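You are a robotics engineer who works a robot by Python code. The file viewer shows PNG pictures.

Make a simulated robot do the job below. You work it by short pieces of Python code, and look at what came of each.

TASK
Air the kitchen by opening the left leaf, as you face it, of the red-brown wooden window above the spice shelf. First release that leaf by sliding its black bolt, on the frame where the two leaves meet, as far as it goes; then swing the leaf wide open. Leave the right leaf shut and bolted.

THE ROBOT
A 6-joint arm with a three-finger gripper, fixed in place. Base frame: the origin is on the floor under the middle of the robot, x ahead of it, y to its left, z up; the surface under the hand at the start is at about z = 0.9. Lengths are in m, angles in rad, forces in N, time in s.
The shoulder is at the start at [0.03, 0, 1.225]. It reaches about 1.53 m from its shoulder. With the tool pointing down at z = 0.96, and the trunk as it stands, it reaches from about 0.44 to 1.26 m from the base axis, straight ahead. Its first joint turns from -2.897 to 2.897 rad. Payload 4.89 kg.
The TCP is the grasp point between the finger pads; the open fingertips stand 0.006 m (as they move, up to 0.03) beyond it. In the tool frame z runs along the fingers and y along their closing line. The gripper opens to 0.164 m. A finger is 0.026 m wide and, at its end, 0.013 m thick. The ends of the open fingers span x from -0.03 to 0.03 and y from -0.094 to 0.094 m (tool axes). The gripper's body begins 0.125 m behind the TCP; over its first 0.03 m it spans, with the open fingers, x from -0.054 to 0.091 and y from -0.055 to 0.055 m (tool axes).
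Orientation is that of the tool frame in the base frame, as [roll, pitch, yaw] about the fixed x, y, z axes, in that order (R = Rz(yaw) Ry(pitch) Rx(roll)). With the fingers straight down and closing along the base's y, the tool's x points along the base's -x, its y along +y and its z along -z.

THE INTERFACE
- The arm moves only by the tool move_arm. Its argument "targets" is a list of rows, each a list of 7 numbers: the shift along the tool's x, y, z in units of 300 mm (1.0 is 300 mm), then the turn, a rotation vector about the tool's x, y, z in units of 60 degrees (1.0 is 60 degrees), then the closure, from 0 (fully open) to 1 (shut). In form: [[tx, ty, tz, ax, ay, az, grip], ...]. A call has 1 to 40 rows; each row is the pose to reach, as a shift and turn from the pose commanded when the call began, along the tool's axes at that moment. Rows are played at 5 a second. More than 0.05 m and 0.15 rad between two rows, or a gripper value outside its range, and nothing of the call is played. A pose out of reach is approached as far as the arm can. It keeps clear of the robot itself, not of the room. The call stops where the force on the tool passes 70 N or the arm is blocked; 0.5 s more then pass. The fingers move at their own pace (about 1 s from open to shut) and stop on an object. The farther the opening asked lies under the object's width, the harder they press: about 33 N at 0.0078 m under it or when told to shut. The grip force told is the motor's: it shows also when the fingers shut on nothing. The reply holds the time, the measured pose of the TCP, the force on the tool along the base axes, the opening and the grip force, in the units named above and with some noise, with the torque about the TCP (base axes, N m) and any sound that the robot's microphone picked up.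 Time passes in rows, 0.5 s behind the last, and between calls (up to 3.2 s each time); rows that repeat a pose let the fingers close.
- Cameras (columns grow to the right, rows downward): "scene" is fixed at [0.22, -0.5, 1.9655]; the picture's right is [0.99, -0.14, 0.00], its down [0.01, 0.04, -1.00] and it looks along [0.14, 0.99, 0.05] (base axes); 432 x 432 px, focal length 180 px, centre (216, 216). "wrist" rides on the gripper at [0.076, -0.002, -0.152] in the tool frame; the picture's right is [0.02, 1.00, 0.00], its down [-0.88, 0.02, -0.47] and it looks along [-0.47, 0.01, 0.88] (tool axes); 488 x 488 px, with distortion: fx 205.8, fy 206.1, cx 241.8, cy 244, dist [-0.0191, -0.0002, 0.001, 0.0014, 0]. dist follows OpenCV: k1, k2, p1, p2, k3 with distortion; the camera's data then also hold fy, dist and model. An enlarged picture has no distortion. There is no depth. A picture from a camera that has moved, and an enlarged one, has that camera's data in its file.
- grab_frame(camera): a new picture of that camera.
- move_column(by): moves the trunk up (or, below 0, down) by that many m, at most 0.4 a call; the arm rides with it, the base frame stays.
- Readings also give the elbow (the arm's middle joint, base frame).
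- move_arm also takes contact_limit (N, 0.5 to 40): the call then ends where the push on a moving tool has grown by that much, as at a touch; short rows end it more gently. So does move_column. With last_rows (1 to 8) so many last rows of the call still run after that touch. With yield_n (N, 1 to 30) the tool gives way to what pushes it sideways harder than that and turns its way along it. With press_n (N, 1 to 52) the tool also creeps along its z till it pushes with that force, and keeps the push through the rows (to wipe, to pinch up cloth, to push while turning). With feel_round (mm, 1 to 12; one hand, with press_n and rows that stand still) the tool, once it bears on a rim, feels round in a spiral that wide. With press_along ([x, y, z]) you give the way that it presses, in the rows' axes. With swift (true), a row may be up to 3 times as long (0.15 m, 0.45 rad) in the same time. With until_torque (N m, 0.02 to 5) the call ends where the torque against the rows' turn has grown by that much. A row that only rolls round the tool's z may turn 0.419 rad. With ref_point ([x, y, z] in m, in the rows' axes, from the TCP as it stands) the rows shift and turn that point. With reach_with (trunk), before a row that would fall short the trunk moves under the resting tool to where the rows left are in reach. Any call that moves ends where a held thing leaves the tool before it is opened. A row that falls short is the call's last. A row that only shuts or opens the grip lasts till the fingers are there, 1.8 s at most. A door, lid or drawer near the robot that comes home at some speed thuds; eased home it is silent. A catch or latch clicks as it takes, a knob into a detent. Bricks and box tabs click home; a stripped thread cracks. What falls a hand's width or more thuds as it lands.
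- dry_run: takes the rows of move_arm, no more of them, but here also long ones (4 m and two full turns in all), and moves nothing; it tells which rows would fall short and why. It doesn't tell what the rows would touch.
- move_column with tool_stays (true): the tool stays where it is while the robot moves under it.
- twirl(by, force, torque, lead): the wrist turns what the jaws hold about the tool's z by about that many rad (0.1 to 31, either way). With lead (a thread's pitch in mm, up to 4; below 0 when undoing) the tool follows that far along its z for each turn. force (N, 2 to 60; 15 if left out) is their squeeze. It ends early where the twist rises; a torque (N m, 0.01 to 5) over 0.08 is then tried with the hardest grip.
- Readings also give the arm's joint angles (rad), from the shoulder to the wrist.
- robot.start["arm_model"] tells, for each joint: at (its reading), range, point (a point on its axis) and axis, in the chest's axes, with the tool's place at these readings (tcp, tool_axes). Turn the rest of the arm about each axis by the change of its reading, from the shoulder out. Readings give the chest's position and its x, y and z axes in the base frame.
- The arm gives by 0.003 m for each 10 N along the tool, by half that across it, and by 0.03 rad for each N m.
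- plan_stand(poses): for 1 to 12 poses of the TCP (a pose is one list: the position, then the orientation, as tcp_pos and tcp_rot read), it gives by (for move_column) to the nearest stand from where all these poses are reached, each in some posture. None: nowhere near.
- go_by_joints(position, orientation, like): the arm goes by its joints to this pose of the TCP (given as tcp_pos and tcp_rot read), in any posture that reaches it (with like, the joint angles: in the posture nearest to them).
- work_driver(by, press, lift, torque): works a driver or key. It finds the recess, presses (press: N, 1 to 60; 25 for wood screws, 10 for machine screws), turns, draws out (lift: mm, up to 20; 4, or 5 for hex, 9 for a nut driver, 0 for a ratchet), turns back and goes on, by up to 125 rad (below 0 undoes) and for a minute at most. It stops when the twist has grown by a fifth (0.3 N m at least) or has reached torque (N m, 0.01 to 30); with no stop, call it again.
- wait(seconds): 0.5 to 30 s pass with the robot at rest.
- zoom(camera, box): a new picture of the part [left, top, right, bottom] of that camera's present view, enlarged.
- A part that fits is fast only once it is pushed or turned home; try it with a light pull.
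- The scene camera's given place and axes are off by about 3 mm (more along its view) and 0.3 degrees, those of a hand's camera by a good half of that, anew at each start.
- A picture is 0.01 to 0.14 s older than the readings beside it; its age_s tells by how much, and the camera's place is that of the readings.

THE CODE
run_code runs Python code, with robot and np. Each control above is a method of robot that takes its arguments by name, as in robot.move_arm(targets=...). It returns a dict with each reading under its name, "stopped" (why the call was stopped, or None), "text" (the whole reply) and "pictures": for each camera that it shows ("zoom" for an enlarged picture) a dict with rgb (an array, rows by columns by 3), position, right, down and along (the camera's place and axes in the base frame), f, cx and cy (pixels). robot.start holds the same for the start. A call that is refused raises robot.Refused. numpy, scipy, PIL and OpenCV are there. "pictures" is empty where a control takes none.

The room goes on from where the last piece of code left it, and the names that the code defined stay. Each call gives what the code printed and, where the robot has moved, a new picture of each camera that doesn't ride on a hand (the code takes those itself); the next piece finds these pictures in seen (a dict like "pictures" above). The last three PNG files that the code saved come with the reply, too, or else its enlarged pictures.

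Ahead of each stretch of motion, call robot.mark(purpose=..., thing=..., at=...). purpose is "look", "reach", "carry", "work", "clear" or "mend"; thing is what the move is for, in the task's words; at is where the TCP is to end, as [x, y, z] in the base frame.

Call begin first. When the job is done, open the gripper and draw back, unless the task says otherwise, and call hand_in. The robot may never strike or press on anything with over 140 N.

Request:
begin()

```text
The code runs in /workdir/runs/start0.
time: 0.0
tcp_pos: [0.4245, 0.1031, 1.732]
tcp_rot: [3.141, 0.002, -3.14]
ft_force: [-0.5, -0.1, -0.4]
moment: [0.02, -0.05, 0.0]
width: 0.1637
gripper_force: 0.0
joint angles: [-0.253, -0.316, 0.0, 1.115, 0.0, 1.571, 0.253]
elbow: [-0.147, -0.0467, 1.7887]
trunk travel left (down, up): [-0.272, 0.118]
chest position: [0.0006, -0.0002, 1.2265]
chest axes: [[1.0, 0.0004, 0.0], [-0.0004, 1.0, 0.0], [0.0, 0.0, 1.0]]
at 0 s; pictures: scene
```

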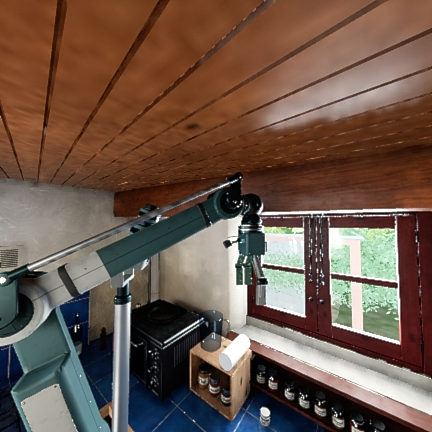

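```python
from PIL import Image
s=robot.start
print({k:v for k,v in s.items() if k not in('pictures',)})
print({k:(v if k!='rgb' else v.shape) for k,v in s['pictures']['scene'].items()})
z=robot.zoom(camera='scene',box=[232,190,432,390])
Image.fromarray(z['pictures']['zoom']['rgb']).save('a.png')
print({k:(v if k!='rgb' else v.shape) for k,v in z['pictures']['zoom'].items()})
z2=robot.zoom(camera='scene',box=[280,250,352,322])
Image.fromarray(z2['pictures']['zoom']['rgb']).save('b.png')
w=robot.grab_frame(camera='wrist')
Image.fromarray(w['pictures']['wrist']['rgb']).save('c.png')
print({k:(v if k!='rgb' else v.shape) for k,v in w['pictures']['wrist'].items()})
```

```text
{'stopped': None, 'text': 'time: 0.0\ntcp_pos: [0.4245, 0.1031, 1.732]\ntcp_rot: [3.141, 0.002, -3.14]\nft_force: [-0.5, -0.1, -0.4]\nmoment: [0.02, -0.05, 0.0]\nwidth: 0.1637\ngripper_force: 0.0\njoint angles: [-0.253, -0.316, 0.0, 1.115, 0.0, 1.571, 0.253]\nelbow: [-0.147, -0.0467, 1.7887]\ntrunk travel left (down, up): [-0.272, 0.118]\nchest position: [0.0006, -0.0002, 1.2265]\nchest axes: [[1.0, 0.0004, 0.0], [-0.0004, 1.0, 0.0], [0.0, 0.0, 1.0]]', 'time': 0.0, 'tcp_pos': [0.4245, 0.1031, 1.732], 'tcp_rot': [3.141, 0.002, -3.14], 'ft_force': [-0.5, -0.1, -0.4], 'moment': [0.02, -0.05, 0.0], 'width': 0.1637, 'gripper_force': 0.0, 'joint angles': [-0.253, -0.316, 0.0, 1.115, 0.0, 1.571, 0.253], 'elbow': [-0.147, -0.0467, 1.7887], 'trunk travel left (down, up)': [-0.272, 0.118], 'chest position': [0.0006, -0.0002, 1.2265], 'chest axes': [[1.0, 0.0004, 0.0], [-0.0004, 1.0, 0.0], [0.0, 0.0, 1.0]], 'arm_model': {'at': [-0.25377, -0.31556, 0.0, 1.11544, 0.0, 1.5708, 0.25325], 'range': [[-2.86234, 2.86234], [-0.90757, 1.46608], [0.0, 0.0], [0.48869, 2.9147], [-2.86234, 2.86234], [-2.00713, 2.00713], [-3.00197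, 3.00197]], 'point': [[0.03, 0.0, -0.178], [0.03, 0.0, 0.0], [-0.0234, -0.0139, 0.1691], [-0.148, -0.0462, 0.5635], [0.3277, 0.0772, 0.8042], [0.4245, 0.1023, 0.8042], [0.4245, 0.1023, 0.7392]], 'axis': [[0.0, 0.0, -1.0], [0.0, 0.0, 0.0], [0.0, 0.0, 0.0], [0.0, 0.0, 0.0], [0.968, 0.251, 0.0], [-0.251, 0.968, 0.0], [0.0, 0.0, -1.0]], 'slides': [False, False, False, False, False, False, False], 'tcp': [0.4245, 0.1023, 0.5072], 'tool_axes': [[-1.0, -0.0004, 0.0], [-0.0004, 1.0, 0.0], [0.0, 0.0, -1.0]]}}
{'position': array([ 0.22  , -0.5   ,  1.9655]), 'right': array([ 0.9899, -0.1415,  0.    ]), 'down': array([ 0.0064,  0.0449, -0.999 ]), 'along': array([0.1413, 0.9889, 0.0453]), 'f': 179.5, 'cx': 216.0, 'cy': 216.0, 'age_s': 0.042, 'rgb': (432, 432, 3)}
{'position': array([ 0.22  , -0.5   ,  1.9655]), 'right': array([ 0.9899, -0.1415,  0.    ]), 'down': array([ 0.0064,  0.0449, -0.999 ]), 'along': array([0.1413, 0.9889, 0.0453]), 'f': 387.7, 'cx': -34.6, 'cy': 56.2, 'age_s': 0.042, 'rgb': (432, 432, 3)}
{'position': array([0.3485, 0.1001, 1.8837]), 'right': array([-2.300e-02,  9.998e-01,  3.000e-04]), 'down': array([0.8803, 0.0202, 0.4742]), 'along': array([ 0.4739,  0.0111, -0.8805]), 'f': 205.8, 'cx': 241.8, 'cy': 244.0, 'fy': 206.1, 'dist': array([-0.0191, -0.0002,  0.001 ,  0.0014,  0.    ]), 'model': 'radial', 'age_s': 0.028, 'rgb': (488, 488, 3)}
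at 0 s; pictures: a.png, b.png, c.png
```

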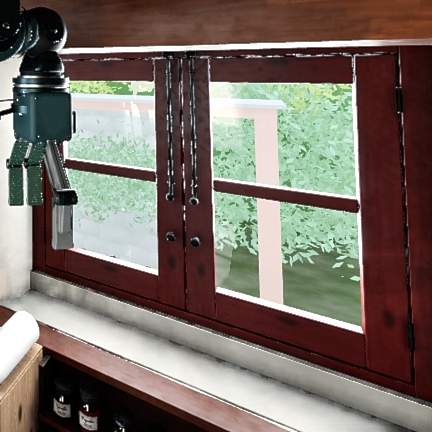

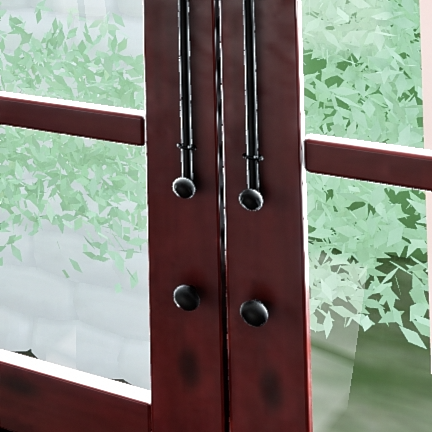

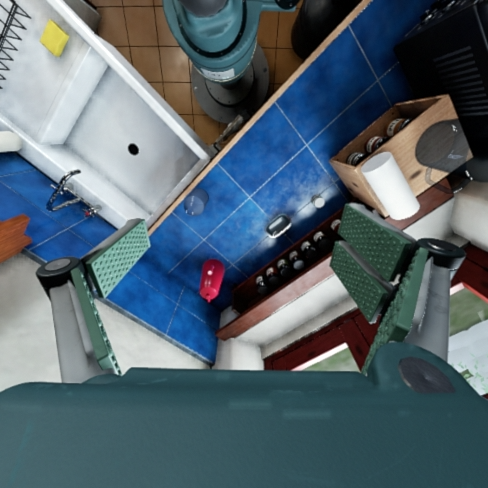

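```python
Z={}
for n,b in [('a',[288,200,348,260]),('b',[294,272,330,308]),('c',[196,260,316,380])]:
    z=robot.zoom(camera='scene',box=b)
    Z[n]=z['pictures']['zoom']
    Image.fromarray(Z[n]['rgb']).resize((864,864),Image.LANCZOS).save(n+'.png')
```

```text
at 0 s; pictures: a.png, b.png, c.png
```

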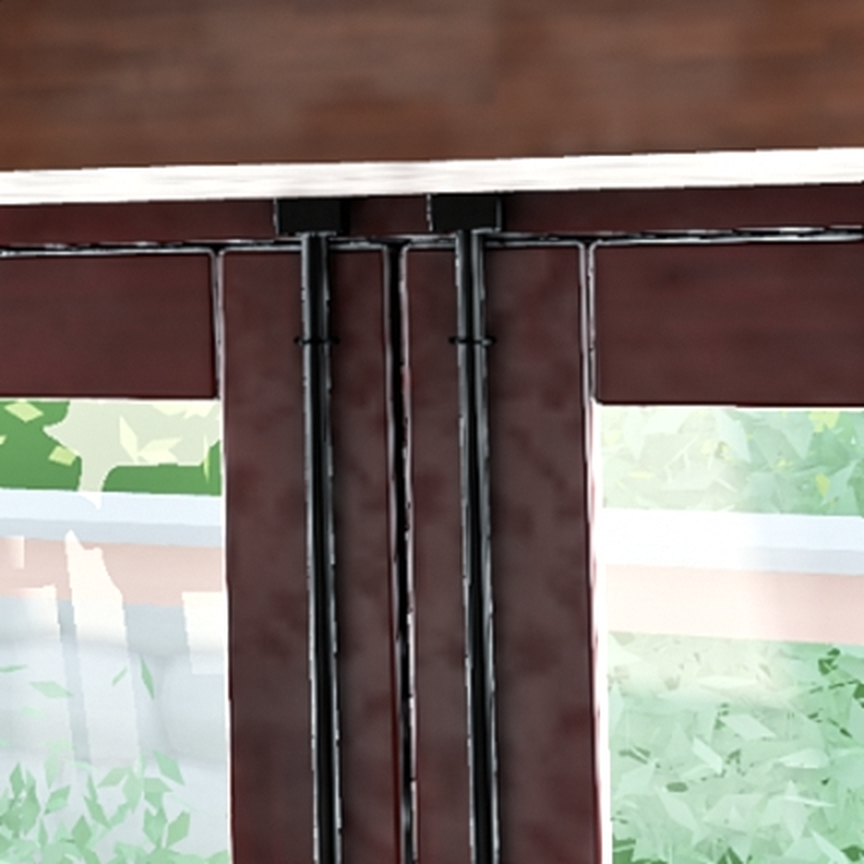

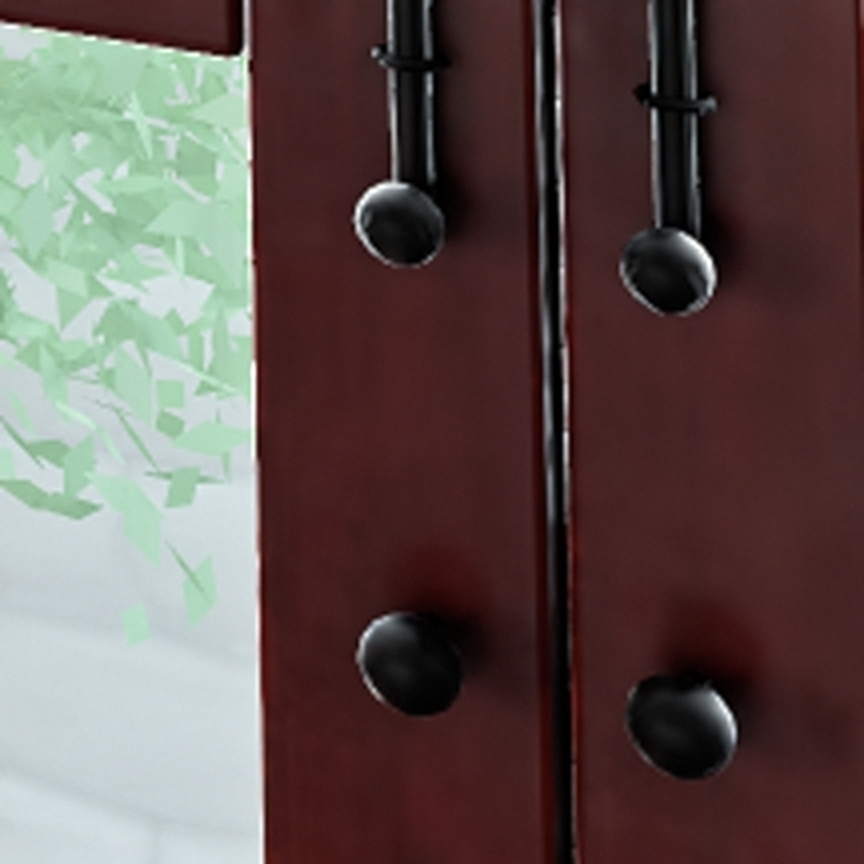

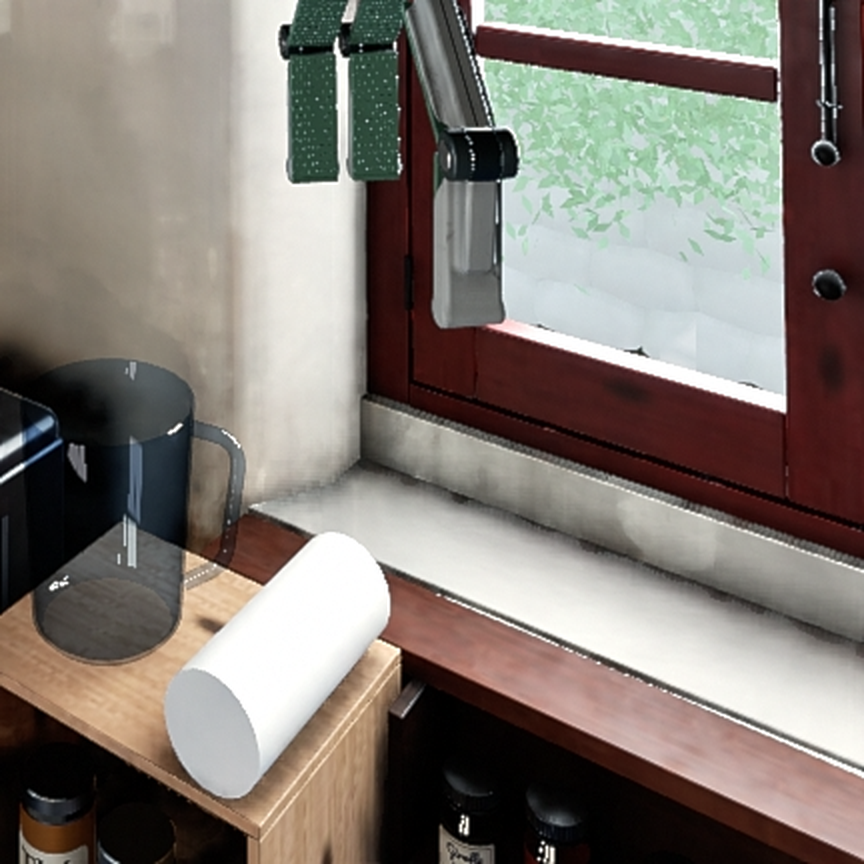

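```python
import cv2
from scipy.spatial.transform import Rotation as Rot
def ray(p,u,v):
    if 'dist' in p and p.get('dist') is not None:
        K=np.array([[p['f'],0,p['cx']],[0,p.get('fy',p['f']),p['cy']],[0,0,1]])
        x,y=cv2.undistortPoints(np.array([[[u,v]]],float),K,np.array(p['dist']))[0,0]
    else:
        x=(u-p['cx'])/p['f'];y=(v-p['cy'])/p.get('fy',p['f'])
    d=np.array(p['along'])+x*np.array(p['right'])+y*np.array(p['down'])
    return np.array(p['position']),d/np.linalg.norm(d)
def tri(*rs):
    A=np.zeros((3,3));b=np.zeros(3)
    for o,d in rs:
        M=np.eye(3)-np.outer(d,d);A+=M;b+=M@o
    x=np.linalg.solve(A,b)
    return x,[float(np.linalg.norm(np.cross(x-o,d))) for o,d in rs]
def proj(p,X):
    d=np.array(X)-p['position'];x=d@p['right']/(d@p['along']);y=d@p['down']/(d@p['along'])
    if p.get('dist') is not None:
        k1,k2,p1,p2,k3=p['dist'];r2=x*x+y*y;c=1+k1*r2+k2*r2*r2
        x,y=x*c+2*p1*x*y+p2*(r2+2*x*x),y*c+p1*(r2+2*y*y)+2*p2*x*y
    return np.array([p['cx']+p['f']*x,p['cy']+p.get('fy',p['f'])*y])
def zoom(cam,box,name=None,sc=2):
    p=robot.zoom(camera=cam,box=box)['pictures']['zoom']
    if name:
        im=Image.fromarray(p['rgb']);im.resize((im.width*sc,im.height*sc),Image.LANCZOS).save(name+'.png')
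    return p
W1=zoom('wrist',[318,70,488,240],'a')
W2=zoom('wrist',[200,210,400,410],'b')
S1=zoom('scene',[170,290,310,430],'c')
print({k:(v if k!='rgb' else v.shape) for k,v in W1.items()})
```

```text
{'position': array([0.3485, 0.1001, 1.8837]), 'right': array([-2.300e-02,  9.998e-01,  3.000e-04]), 'down': array([0.8803, 0.0202, 0.4742]), 'along': array([ 0.4739,  0.0111, -0.8805]), 'f': 556.3, 'cx': -206.2, 'cy': 495.7, 'age_s': 0.028, 'rgb': (488, 488, 3)}
at 0 s; pictures: a.png, b.png, c.png
```

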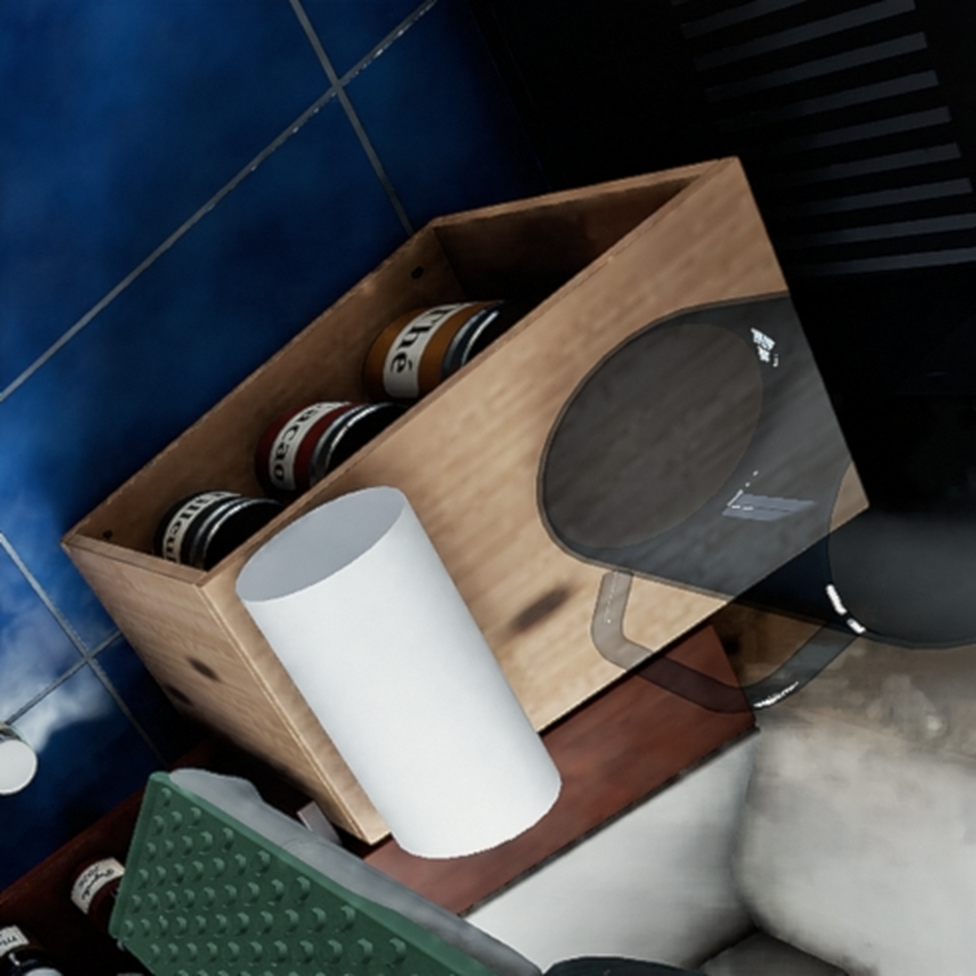

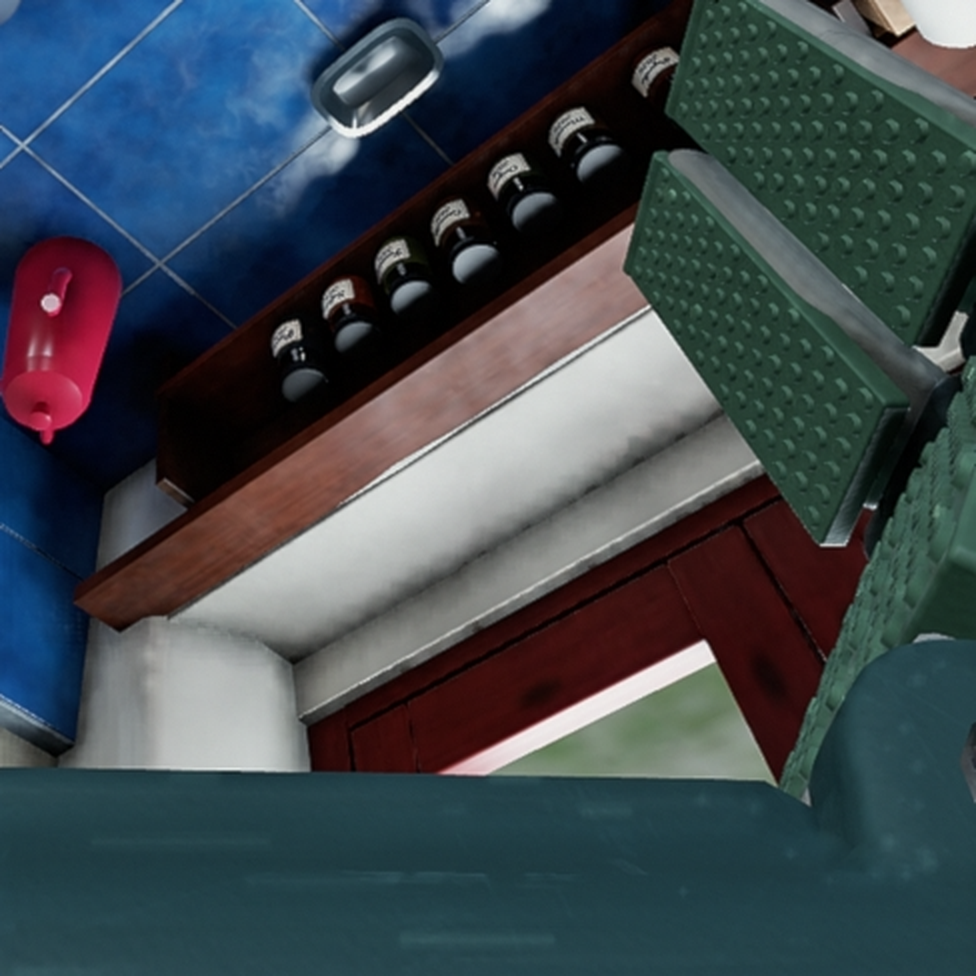

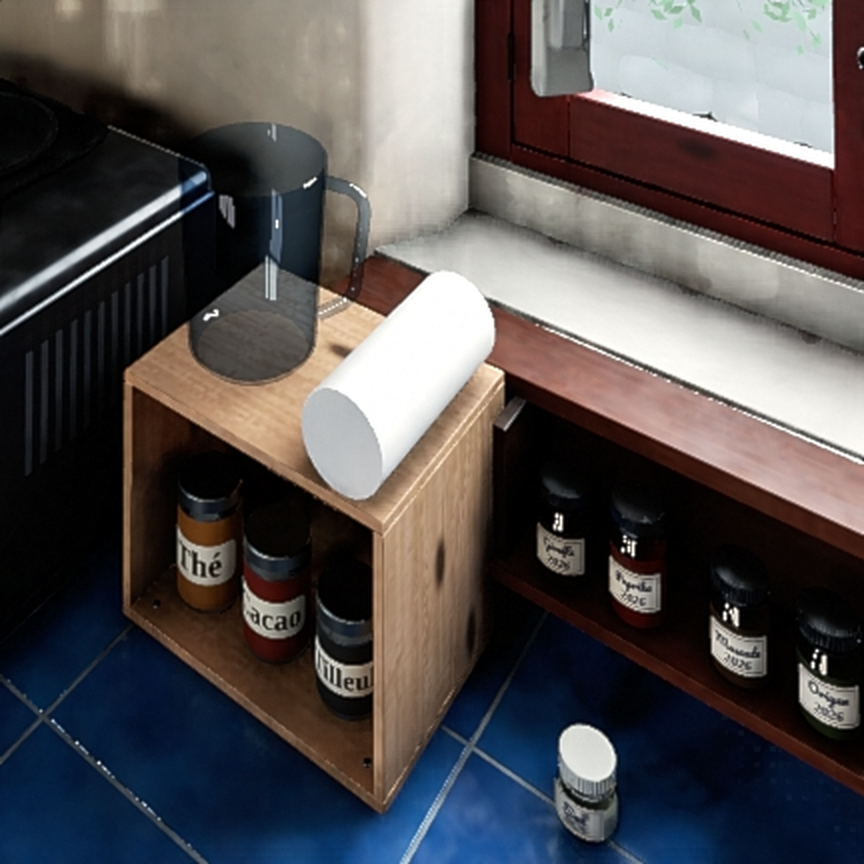

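```python
def R2(p,u,v,sc=2): return ray(p,(u+0.5)/sc-0.5,(v+0.5)/sc-0.5)
for n,a,b in [('TFR',(201,585),(384,533)),('TFL',(737,158),(125,372)),('TBR',(372,843),(504,372)),('BFR',(62,543),(383,812))]:
    print(n,tri(R2(W1,*a),R2(S1,*b)))
S2=zoom('scene',[300,290,432,422],'a')
S3=zoom('scene',[232,200,332,300],'b')
W3=zoom('wrist',[388,230,488,400],'c')
```

```text
TFR (array([0.44850787, 0.49112612, 1.13989997]), [0.0017276340279083063, 0.001727634027908133])
TFL (array([0.22433099, 0.70908503, 1.15201846]), [2.8605344188406527e-05, 2.8605344188262033e-05])
TBR (array([0.61446739, 0.6526235 , 1.15208196]), [0.0023976972219731, 0.0023976972219729637])
BFR (array([0.44813844, 0.49119203, 0.90611361]), [0.00028045298672174884, 0.000280452986721723])
at 0 s; pictures: a.png, b.png, c.png
```

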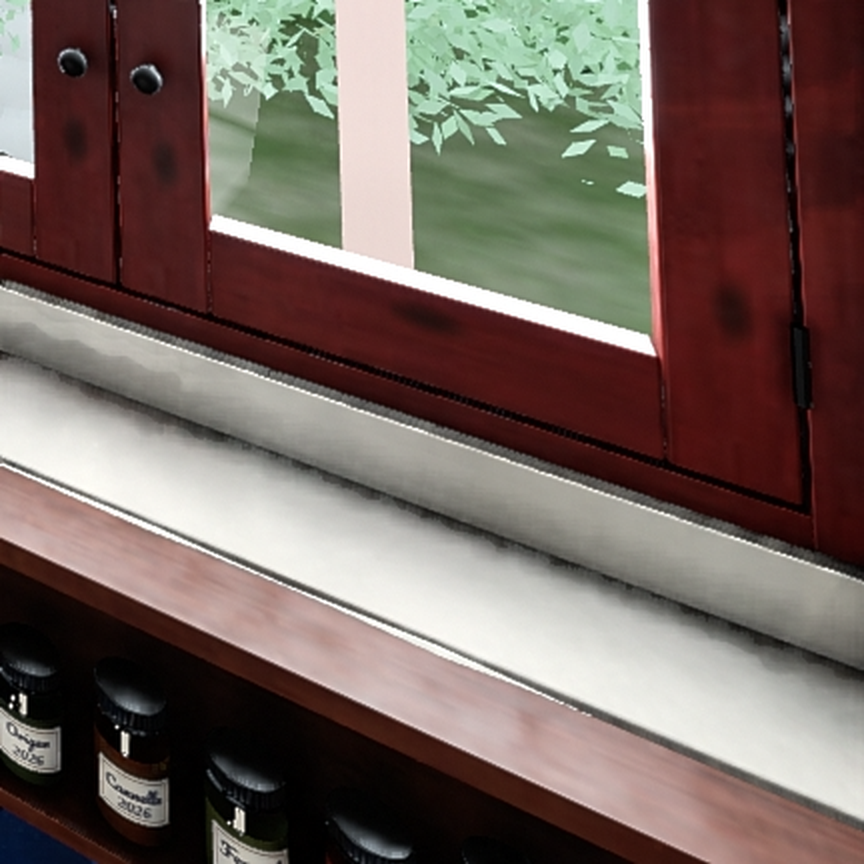

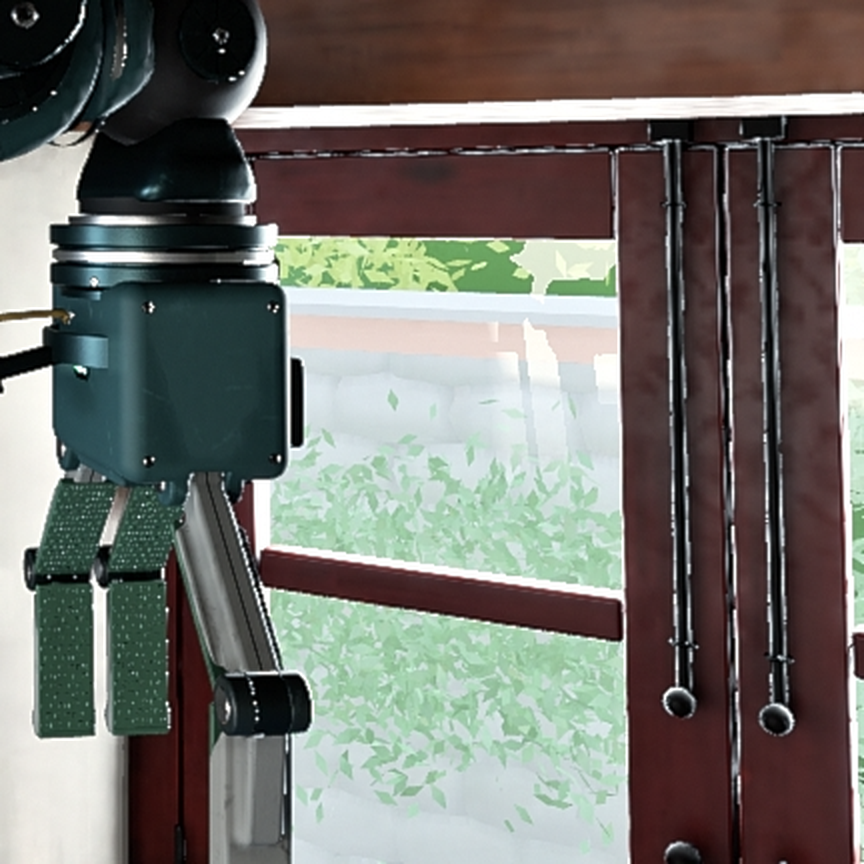

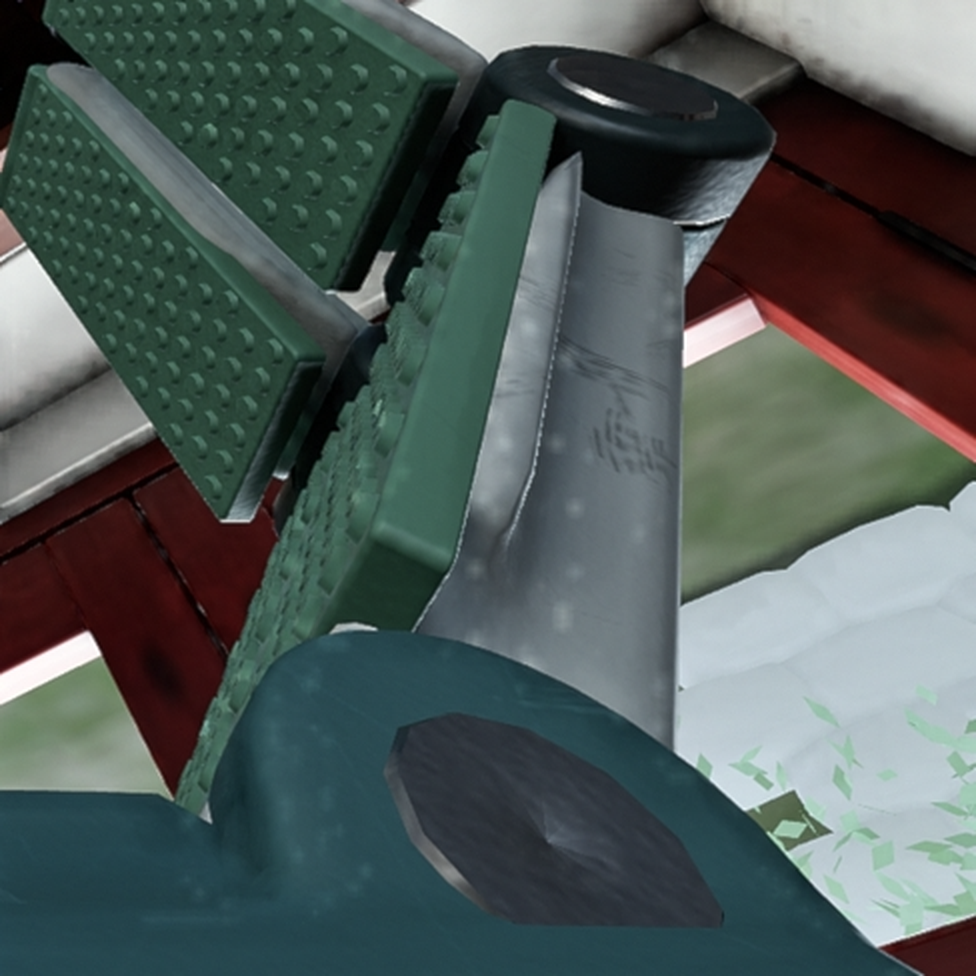

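```python
P={}
for n,a,b in [('midbot',R2(W2,742,520),R2(S2,118,286)),('Rbot',R2(W2,350,728),R2(S2,806,512)),('Rglass',R2(W2,706,641),R2(S2,210,231)),('Rjoint',R2(W2,667,563),R2(S2,211,315)),('Rjoint2',R2(W2,407,703),R2(S2,666,461)),
  ('Ljoint',R2(W3,701,262),R2(S1,570,159)),('Lframe',R2(W3,805,72),R2(S1,476,152))]:
    P[n]=tri(a,b)[0];print(n,tri(a,b))
```

```text
midbot (array([1.05698215, 0.61217992, 1.24086767]), [0.0030348270059341086, 0.003034827005933988])
Rbot (array([1.38428349, 0.28147856, 1.23761361]), [0.00315203853165058, 0.003152038531649971])
Rglass (array([1.11858424, 0.55978368, 1.31946643]), [0.0016241283535922025, 0.0016241283535920676])
Rjoint (array([1.11333242, 0.55615375, 1.24205936]), [0.002396772782287245, 0.002396772782287032])
Rjoint2 (array([1.3321434 , 0.33597586, 1.24193102]), [0.002644775695798453, 0.002644775695798442])
Ljoint (array([0.85330483, 1.02435956, 1.17581996]), [0.01034403108981388, 0.010344031089813535])
Lframe (array([0.68085442, 0.95481386, 1.22480627]), [0.004104278337812454, 0.004104278337812152])
at 0 s; pictures: none, as the robot has not moved
```

```python
th=np.radians(44.5);n=np.array([np.cos(th),np.sin(th),0]);u=np.array([np.sin(th),-np.cos(th),0]);ez=np.array([0,0,1.])
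def W(X): return np.round(np.array([np.dot(X,u),np.dot(X,n),X[2]]),4)
def B(a,b,c): return a*u+b*n+c*ez
def hit(r,nn,dd):
    o,d=r;return o+d*(dd-o@nn)/(d@nn)
for k in P: print(k,W(P[k]))
D=1.184
print('Lbot corner',W(hit(R2(S1,512,142),n,D)),W(hit(R2(Z['c'],411,381),n,D)))
print('hinge',W(hit(R2(Z['c'],408,282),n,D-0.005)))
print('Lframe',W(hit(R2(Z['c'],368,392),n,D)))
print('top mid',W(hit(R2(Z['a'],396,243),n,D)))
for off in(0.02,0.03,0.04):
  print(off,'boltL',W(hit(R2(Z['b'],400,224),n,D-off)),'boltR',W(hit(R2(Z['b'],668,271),n,D-off)),'knobL',W(hit(R2(Z['b'],409,663),n,D-off)),'knobR',W(hit(R2(Z['b'],682,726),n,D-off)))
print('gap',W(hit(R2(Z['b'],552,300),n,D)),'stile left',W(hit(R2(Z['b'],255,300),n,D)))
print('rod',W(hit(R2(Z['b'],412,100),n,D-0.008)))
for X in [[0.4485,0.4911,1.14],[0.2243,0.709,1.152],[0.6145,0.6526,1.152]]:print('crate',W(np.array(X)))
jb=hit(R2(S1,253,345),ez,1.152);print('jug base',W(jb),W(hit(R2(W1,650,440),ez,1.152)))
o,d=R2(S1,255,160);t=((jb-o)[:2]@d[:2])/(d[:2]@d[:2]);print('jug top',W(o+t*d))
print('sill front left',tri(R2(S1,375,250),R2(W1,757,735)),W(tri(R2(S1,375,250),R2(W1,757,735))[0]))
print('sill back left',W(tri(R2(S1,470,210),R2(W1,755,930))[0]))
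print('tcp',W(np.array(s['tcp_pos'])),'cam',W(S1['position']))
```

```text
midbot [0.3042 1.183  1.2409]
Rbot [0.7695 1.1846 1.2376]
Rglass [0.3848 1.1902 1.3195]
Rjoint [0.3837 1.1839 1.2421]
Rjoint2 [0.6941 1.1856 1.2419]
Ljoint [-0.1325  1.3266  1.1758]
Lframe [-0.2038  1.1549  1.2248]
Lbot corner [-0.1614  1.184   1.2399] [-0.1603  1.184   1.2407]
hinge [-0.1605  1.179   1.3526]
Lframe [-0.2149  1.184   1.2123]
top mid [0.3086 1.184  2.015 ]
0.02 boltL [0.2733 1.164  1.5822] boltR [0.3384 1.164  1.582 ] knobL [0.273  1.164  1.4617] knobR [0.3388 1.164  1.4616]
0.03 boltL [0.2751 1.154  1.585 ] boltR [0.3396 1.154  1.5848] knobL [0.2747 1.154  1.4654] knobR [0.3401 1.154  1.4653]
0.04 boltL [0.2768 1.144  1.5878] boltR [0.3409 1.144  1.5877] knobL [0.2765 1.144  1.4691] knobR [0.3414 1.144  1.469 ]
gap [0.3075 1.184  1.5628] stile left [0.2316 1.184  1.5476]
rod [0.275  1.176  1.6139]
crate [-0.0359  0.6641  1.14  ]
crate [-0.3485  0.6569  1.152 ]
crate [-0.0348  0.8957  1.152 ]
jug base [-0.2683  0.7708  1.152 ] [-0.2671  0.7651  1.152 ]
jug top [-0.2668  0.772   1.3479]
sill front left (array([0.53009837, 0.87817198, 1.1550435 ]), [0.0001322361387062342, 0.00013223613870632208]) [-0.2548  0.9936  1.155 ]
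sill back left [-0.2101  1.1534  1.1489]
tcp [0.224 0.375 1.732] cam [ 0.5108 -0.1935  1.9655]
at 0 s; pictures: none, as the robot has not moved
```

```python
def Rtool(psi,side,tilt=0):
    psi=np.radians(psi);t=np.radians(tilt)
    h=np.cos(psi)*n+np.sin(psi)*u
    z=np.cos(t)*h-np.sin(t)*ez
    x=side*(np.cos(psi)*u-np.sin(psi)*n)   # side=+1 camera right
    return np.column_stack([x,np.cross(z,x),z])
def pose(r): return np.array(r['tcp_pos']),Rot.from_euler('xyz',r['tcp_rot']).as_matrix()
def rows(p0,R0,L):
    return [[*(R0.T@(p-p0)/0.3),*(Rot.from_matrix(R0.T@R).as_rotvec()/np.radians(60)),g] for p,R,g in L]
H=np.array([-0.161,1.179]);K=np.array([0.275,1.154])
def knob(thd,K=K,H=H,z=1.465):
    t=np.radians(thd);d=K-H
    return B(H[0]+d[0]*np.cos(t)+d[1]*np.sin(t),H[1]-d[0]*np.sin(t)+d[1]*np.cos(t),z)
p0,R0=pose(s)
for side in(1,-1):
  for psi0 in(0,15):
    R=Rtool(psi0,side)
    L=[(B(0.275,1.154,1.585)-0.15*R[:,2],R,0.7),(B(0.275,1.154,1.585)-0.02*R[:,2],R,0.7),(B(0.275,1.154,1.55)-0.02*R[:,2],R,0.7),(B(0.275,1.154,1.5)-0.06*R[:,2],R,0.7)]
    for t in range(0,86,5):
        R=Rtool(psi0+(70-psi0)*t/85,side);L.append((knob(t)-0.02*R[:,2],R,0.7))
    try:
        r=robot.dry_run(targets=rows(p0,R0,L));print(side,psi0,r['text'])
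    except Exception as e: print(side,psi0,e)
print(r.keys())
print('handle top',W(tri(R2(S1,360,195),R2(W1,762,700))[0]),tri(R2(S1,360,195),R2(W1,762,700))[1])
print('handle low',W(tri(R2(S1,353,295),R2(W1,607,645))[0]))
print('roll front',W(tri(R2(S1,343,442),R2(W1,322,543))[0]))
print('roll top',W(hit(R2(S1,330,386),n,W(tri(R2(S1,343,442),R2(W1,322,543))[0])[1])))
```

```text
1 0 would fall short: row 11, 12, 13, 14, 15, 16, 17, 18, 19, 20, 21, 22 (row 11: joint 6 at its end (1 is at the shoulder); short by 0.01 m and 0.052 rad; no clear posture reaches the last pose from here; with reach_with the robot looks for a place from which the rows are in reach)
1 15 would fall short: row 17, 18, 19, 20, 21, 22 (row 17: the arm would meet the robot's body; short by 0.019 m and 0.035 rad; no clear posture reaches the last pose from here; with reach_with the robot looks for a place from which the rows are in reach)
-1 0 would fall short: row 18, 19, 20, 21, 22 (row 18: the arm would meet the robot's body; short by 0.012 m and 0.017 rad; no clear posture reaches the last pose from here; with reach_with the robot looks for a place from which the rows are in reach)
-1 15 would fall short: row 1, 9, 10, 11, 12, 13, 14, 15, 16, 17, 18, 19, 20, 21, 22 (row 1: the arm can't take that pose from this posture; short by 0.018 m and 0.052 rad; no clear posture reaches the last pose from here; with reach_with the robot looks for a place from which the rows are in reach)
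dict_keys(['stopped', 'text', 'would fall short', 'pictures'])
handle top [-0.1628  0.8207  1.3235] [0.0007870913305193394, 0.0007870913305193205]
handle low [-0.1715  0.82    1.2168]
roll front [-0.0813  0.6652  1.1965]
roll top [-0.0923  0.6652  1.2408]
at 0 s; pictures: scene
```

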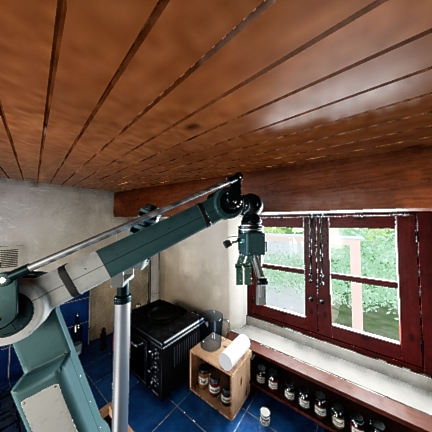

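```python
def test(side,psi0,psi1,tilt,thmax=80,roll=0):
    Rr=Rot.from_rotvec([0,0,np.radians(roll)]).as_matrix()
    R=Rtool(psi0,side,tilt)@Rr
    L=[(B(0.275,1.154,1.585)-0.15*R[:,2],R,0.7),(B(0.275,1.154,1.585)-0.02*R[:,2],R,0.7),(B(0.275,1.154,1.55)-0.02*R[:,2],R,0.7),(B(0.275,1.154,1.5)-0.06*R[:,2],R,0.7)]
    for t in range(0,thmax+1,5):
        R=Rtool(psi0+(psi1-psi0)*t/thmax,side,tilt)@Rr;L.append((knob(t)-0.02*R[:,2],R,0.85))
    try:
        r=robot.dry_run(targets=rows(p0,R0,L));print(side,psi0,psi1,tilt,roll,r['text'][:260])
    except Exception as e: print(side,psi0,e)
for side in(1,-1):
  for tilt in(0,15,30):
    for psi1 in(40,55,70):
        test(side,5 if tilt else (15 if side>0 else 0),psi1,tilt)
```

```text
1 15 40 0 0 would fall short: row 21 (row 21: the arm would meet the robot's body; short by 0.021 m and 0.017 rad; no clear posture reaches the last pose from here; it does with the tool turned by [-0.017, 0.192, 0.192] rad about the base axes; with reach_with the robot l
1 15 55 0 0 would fall short: row 20, 21 (row 20: the arm would meet the robot's body; short by 0.022 m and 0.017 rad; no clear posture reaches the last pose from here; it does with the tool turned by [0.07, 0.367, 0.367] rad about the base axes; with reach_with the robot
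1 15 70 0 0 would fall short: row 16, 17, 18, 19, 20, 21 (row 16: the arm would meet the robot's body; short by 0.006 m and 0.017 rad; no clear posture reaches the last pose from here; with reach_with the robot looks for a place from which the rows are in reach)
1 5 40 15 0 would fall short: row 21 (row 21: the arm would meet the robot's body; short by 0.01 m and 0.017 rad; no clear posture reaches the last pose from here; it does with the tool turned by [-0.017, 0.262, 0.0] rad about the base axes; with reach_with the robot look
1 5 55 15 0 would fall short: row 21 (row 21: the arm would meet the robot's body; short by 0.042 m and 0.052 rad; no clear posture reaches the last pose from here; it does with the tool turned by [0.157, 0.349, 0.349] rad about the base axes; with reach_with the robot lo
1 5 70 15 0 would fall short: row 19, 20, 21 (row 19: the arm would meet the robot's body; short by 0.005 m and 0.017 rad; no clear posture reaches the last pose from here; it does with the tool turned by [0.244, 0.297, 0.349] rad about the base axes; with reach_with the 
1 5 40 30 0 every row is in reach
1 5 55 30 0 would fall short: row 21 (row 21: the arm would meet the robot's body; short by 0.03 m and 0.035 rad; no clear posture reaches the last pose from here; it does with the tool turned by [0.122, 0.157, 0.157] rad about the base axes; with reach_with the robot loo
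1 5 70 30 0 would fall short: row 20, 21 (row 20: the arm would meet the robot's body; short by 0.028 m and 0.052 rad; no clear posture reaches the last pose from here; it does with the tool turned by [0.227, 0.471, 0.0] rad about the base axes; with reach_with the robot 
-1 0 40 0 0 would fall short: row 21 (row 21: the arm would meet the robot's body; short by 0.02 m and 0.017 rad; no clear posture reaches the last pose from here; it does with the tool turned by [-0.017, 0.192, 0.192] rad about the base axes; with reach_with the robot lo
-1 0 55 0 0 would fall short: row 20, 21 (row 20: the arm would meet the robot's body; short by 0.018 m and 0.035 rad; no clear posture reaches the last pose from here; it does with the tool turned by [0.07, 0.367, 0.367] rad about the base axes; with reach_with the robot
-1 0 70 0 0 would fall short: row 18, 19, 20, 21 (row 18: the arm would meet the robot's body; short by 0.034 m and 0.07 rad; no clear posture reaches the last pose from here; with reach_with the robot looks for a place from which the rows are in reach)
-1 5 40 15 0 would fall short: row 21 (row 21: joint 6 at its end (1 is at the shoulder); short by 0.012 m and 0.052 rad; no clear posture reaches the last pose from here; it does with the tool turned by [-0.017, 0.262, 0.0] rad about the base axes; with reach_with the rob
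-1 5 55 15 0 would fall short: row 19, 20, 21 (row 19: joint 6 at its end (1 is at the shoulder); short by 0.031 m and 0.07 rad; no clear posture reaches the last pose from here; it does with the tool turned by [0.157, 0.349, 0.349] rad about the base axes; with reach_with
-1 5 70 15 0 would fall short: row 17, 18, 19, 20, 21 (row 17: joint 6 at its end (1 is at the shoulder); short by 0.02 m and 0.07 rad; no clear posture reaches the last pose from here; it does with the tool turned by [0.244, 0.297, 0.349] rad about the base axes; with rea
-1 5 40 30 0 every row is in reach
-1 5 55 30 0 would fall short: row 20, 21 (row 20: joint 6 at its end (1 is at the shoulder); short by 0.011 m and 0.035 rad; no clear posture reaches the last pose from here; it does with the tool turned by [0.122, 0.157, 0.157] rad about the base axes; with reach_with th
-1 5 70 30 0 would fall short: row 18, 19, 20, 21 (row 18: joint 6 at its end (1 is at the shoulder); short by 0.011 m and 0.035 rad; no clear posture reaches the last pose from here; it does with the tool turned by [0.227, 0.471, 0.0] rad about the base axes; with reach_w
at 0 s; pictures: scene
```

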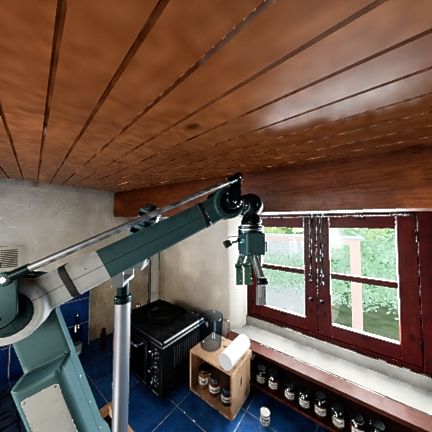

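```python
zoom('scene',[0,160,272,432],'a')
zoom('wrist',[140,0,320,180],'b')
def p6(p,R): return [*map(float,p),*map(float,Rot.from_matrix(R).as_euler('xyz'))]
for t in(50,60,70,78):
    out=[]
    for psi in(30,40,50,55,60,70):
        R=Rtool(psi,1)
        r=robot.plan_stand(poses=[p6(knob(t)-0.02*R[:,2],R)])
        out.append((psi,r.get('by',r['text'][:80])))
    print(t,out)
print(r['text'])
```

```text
50 [(30, 0.0), (40, 0.0), (50, 0.0), (55, -0.1), (60, -0.1), (70, 0.1)]
60 [(30, 0.0), (40, 0.0), (50, 0.0), (55, -0.1), (60, -0.1), (70, -0.2)]
70 [(30, 0.0), (40, 0.0), (50, 0.0), (55, -0.1), (60, None), (70, None)]
78 [(30, 0.0), (40, None), (50, None), (55, None), (60, None), (70, None)]
by: None
at 0 s; pictures: scene, a.png, b.png
```

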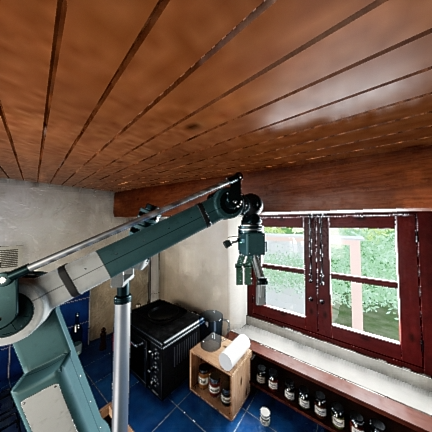

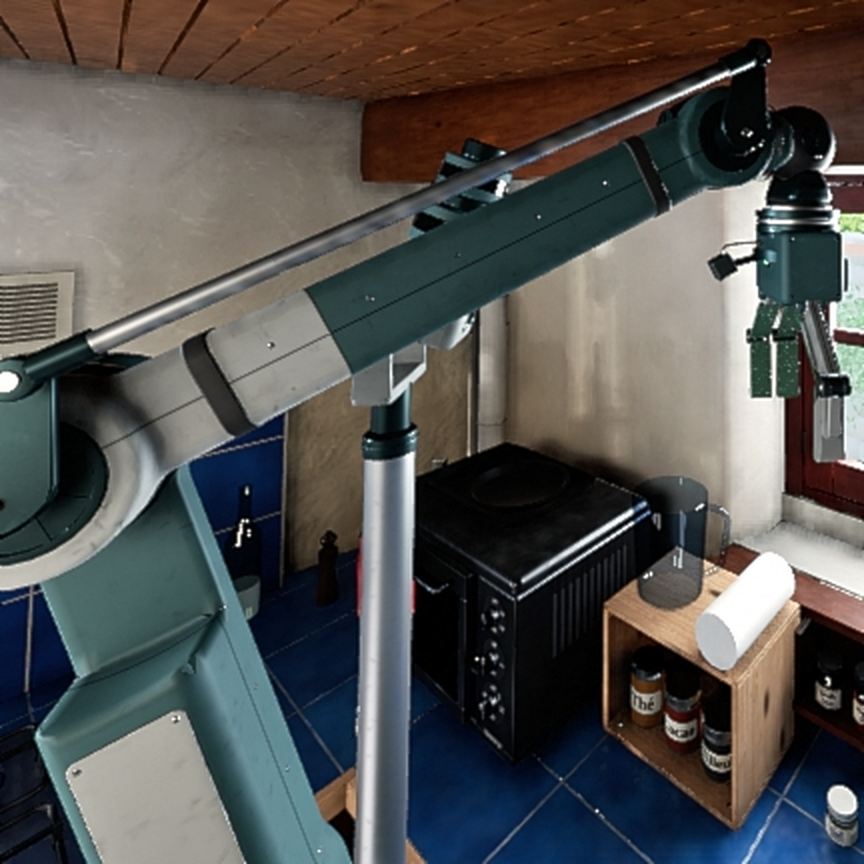

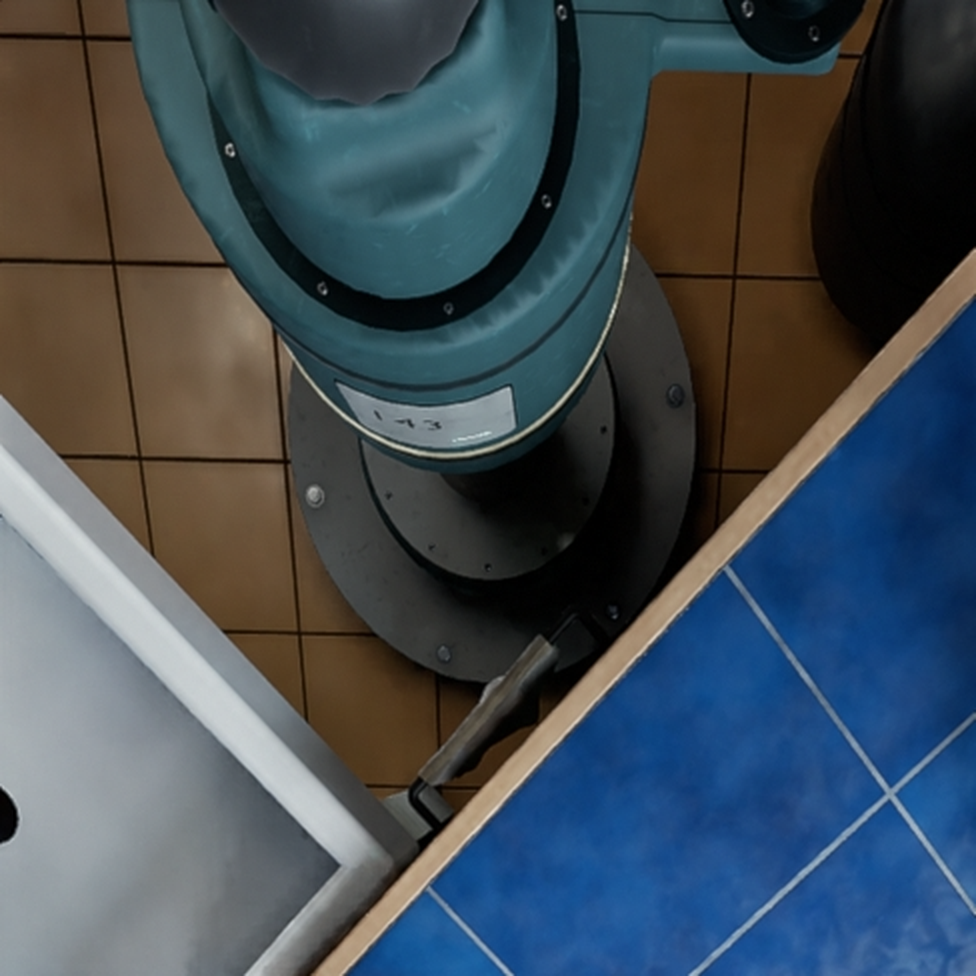

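```python
from scipy.spatial.transform import Slerp
def wristq(p,R):
    wc=p-0.297*R[:,2];a=np.arctan2(wc[1],wc[0]-0.03)
    r=np.array([np.cos(a),np.sin(a),0]);l=np.cross(ez,r)
    z=R[:,2];q6=np.arccos(z@r);q5=np.arctan2(z@l,-z@ez)
    ax=np.cos(q5)*l+np.sin(q5)*ez
    q7=np.arctan2(np.cross(ax,R[:,1])@z,ax@R[:,1])
    return np.round(np.degrees([a,q5,q6,q7]),1),W(wc)
def ease(N): 
    t=np.arange(1,N+1)/N;return t*t*(3-2*t)
def line(pa,Ra,ga,pb,Rb,gb,N):
    sl=Slerp([0,1],Rot.from_matrix([Ra,Rb]))
    return [(pa+(pb-pa)*e,sl(e).as_matrix(),ga+(gb-ga)*e) for e in ease(N)]
Rg=Rtool(5,1,10)
bolt=B(0.275,1.154,1.585)
p1=bolt-0.15*Rg[:,2]
L=line(p0,R0,0,p1,Rg,0.68,22)
print(np.linalg.norm(Rot.from_matrix(R0.T@Rg).as_rotvec()),np.linalg.norm(p1-p0))
for p,R,g in L[::2]+L[-1:]: print(wristq(p,R))
print(robot.dry_run(targets=rows(p0,R0,L))['text'])
```

```text
2.4735980639491983 0.6444046797464175
(array([15.1, -0.4, 89.4, 14.4]), array([0.2211, 0.3772, 2.0283]))
(array([18.7, -3.2, 86.2, 13.5]), array([0.2024, 0.3967, 2.0217]))
(array([24.3, -8.6, 80.6, 11.2]), array([0.1709, 0.4279, 2.0058]))
(array([ 29.9, -15.9,  73.2,   7. ]), array([0.136 , 0.463 , 1.9765]))
(array([ 34.1, -23.7,  64. ,   0.4]), array([0.1086, 0.4973, 1.9323]))
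(array([ 35.8, -30.2,  52.7,  -9. ]), array([0.0986, 0.531 , 1.8759]))
(array([ 35.2, -32.7,  39.6, -21.6]), array([0.1102, 0.567 , 1.8146]))
(array([ 33. , -27.7,  26.5, -40.1]), array([0.1398, 0.6074, 1.7573]))
(array([ 30.5,  -7.1,  16.6, -71.4]), array([0.178 , 0.6502, 1.7113]))
(array([  28.5,   27.9,   13.9, -114.2]), array([0.2127, 0.6885, 1.6802]))
(array([  27.4,   48. ,   15.4, -138.5]), array([0.2337, 0.7121, 1.6646]))
(array([  27.2,   50.3,   15.8, -141.4]), array([0.2366, 0.7155, 1.6626]))
every row is in reach
at 0 s; pictures: scene
```

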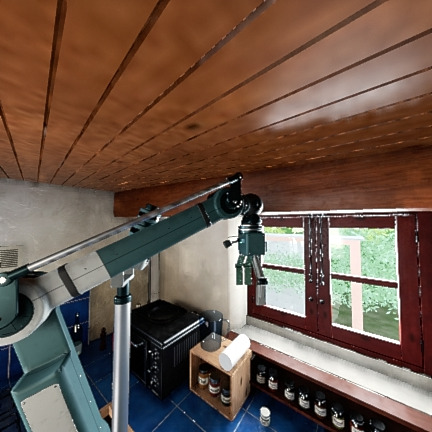

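```python
Rg=Rtool(6,1,9)
p1=bolt-0.14*Rg[:,2]
cur=dict(p=p0,R=R0,g=0.0)
def play(L,**kw):
    r=robot.move_arm(targets=rows(cur['p'],cur['R'],L),**kw)
    if r['stopped'] or 'yield_n' in kw:
        p,R=pose(r);cur.update(p=p,R=R,g=L[-1][2])
    else: cur.update(p=L[-1][0],R=L[-1][1],g=L[-1][2])
    print(r['text']);print('W',W(np.array(r['tcp_pos'])),'cmd',W(L[-1][0]),'F',W(np.array(r['ft_force'])))
    return r
robot.mark(purpose='reach',thing="the left leaf's black bolt",at=list(map(float,bolt-0.022*Rg[:,2])))
r=play(line(p0,R0,0,p1,Rg,0.68,27))
A0=robot.grab_frame(camera='wrist')['pictures']['wrist']
Image.fromarray(A0['rgb']).resize((976,976),Image.LANCZOS).save('a.png')
c=proj(A0,bolt);print(c,proj(A0,knob(0)))
A1=zoom('wrist',[int(c[0]-50),int(c[1]-90),int(c[0]+130),int(c[1]+90)],'b')
SA=zoom('scene',[270,250,360,340],'c')
```

```text
time: 5.9
tcp_pos: [0.9085, 0.5252, 1.6064]
tcp_rot: [-1.732, -0.001, -0.904]
ft_force: [0.4, 1.4, 0.4]
moment: [-0.04, 0.0, 0.01]
width: 0.0543
gripper_force: 0.0
joint angles: [-0.489, 0.185, 0.0, 1.855, 0.826, 0.241, -2.41]
elbow: [0.1289, 0.0504, 1.8076]
joints allow a turn about the tool's z of: [5.411, -0.524]
trunk travel left (down, up): [-0.272, 0.118]
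chest position: [0.0006, -0.0002, 1.2265]
chest axes: [[1.0, 0.0, 0.0], [0.0, 1.0, 0.0], [0.0, 0.0, 1.0]]
W [0.2622 1.0161 1.6064] cmd [0.2605 1.0165 1.6069] F [-0.7182  1.2666  0.4   ]
[240.27972413 195.39213075] [318.23981125 193.64917339]
at 6 s; pictures: scene, a.png, b.png, c.png
```

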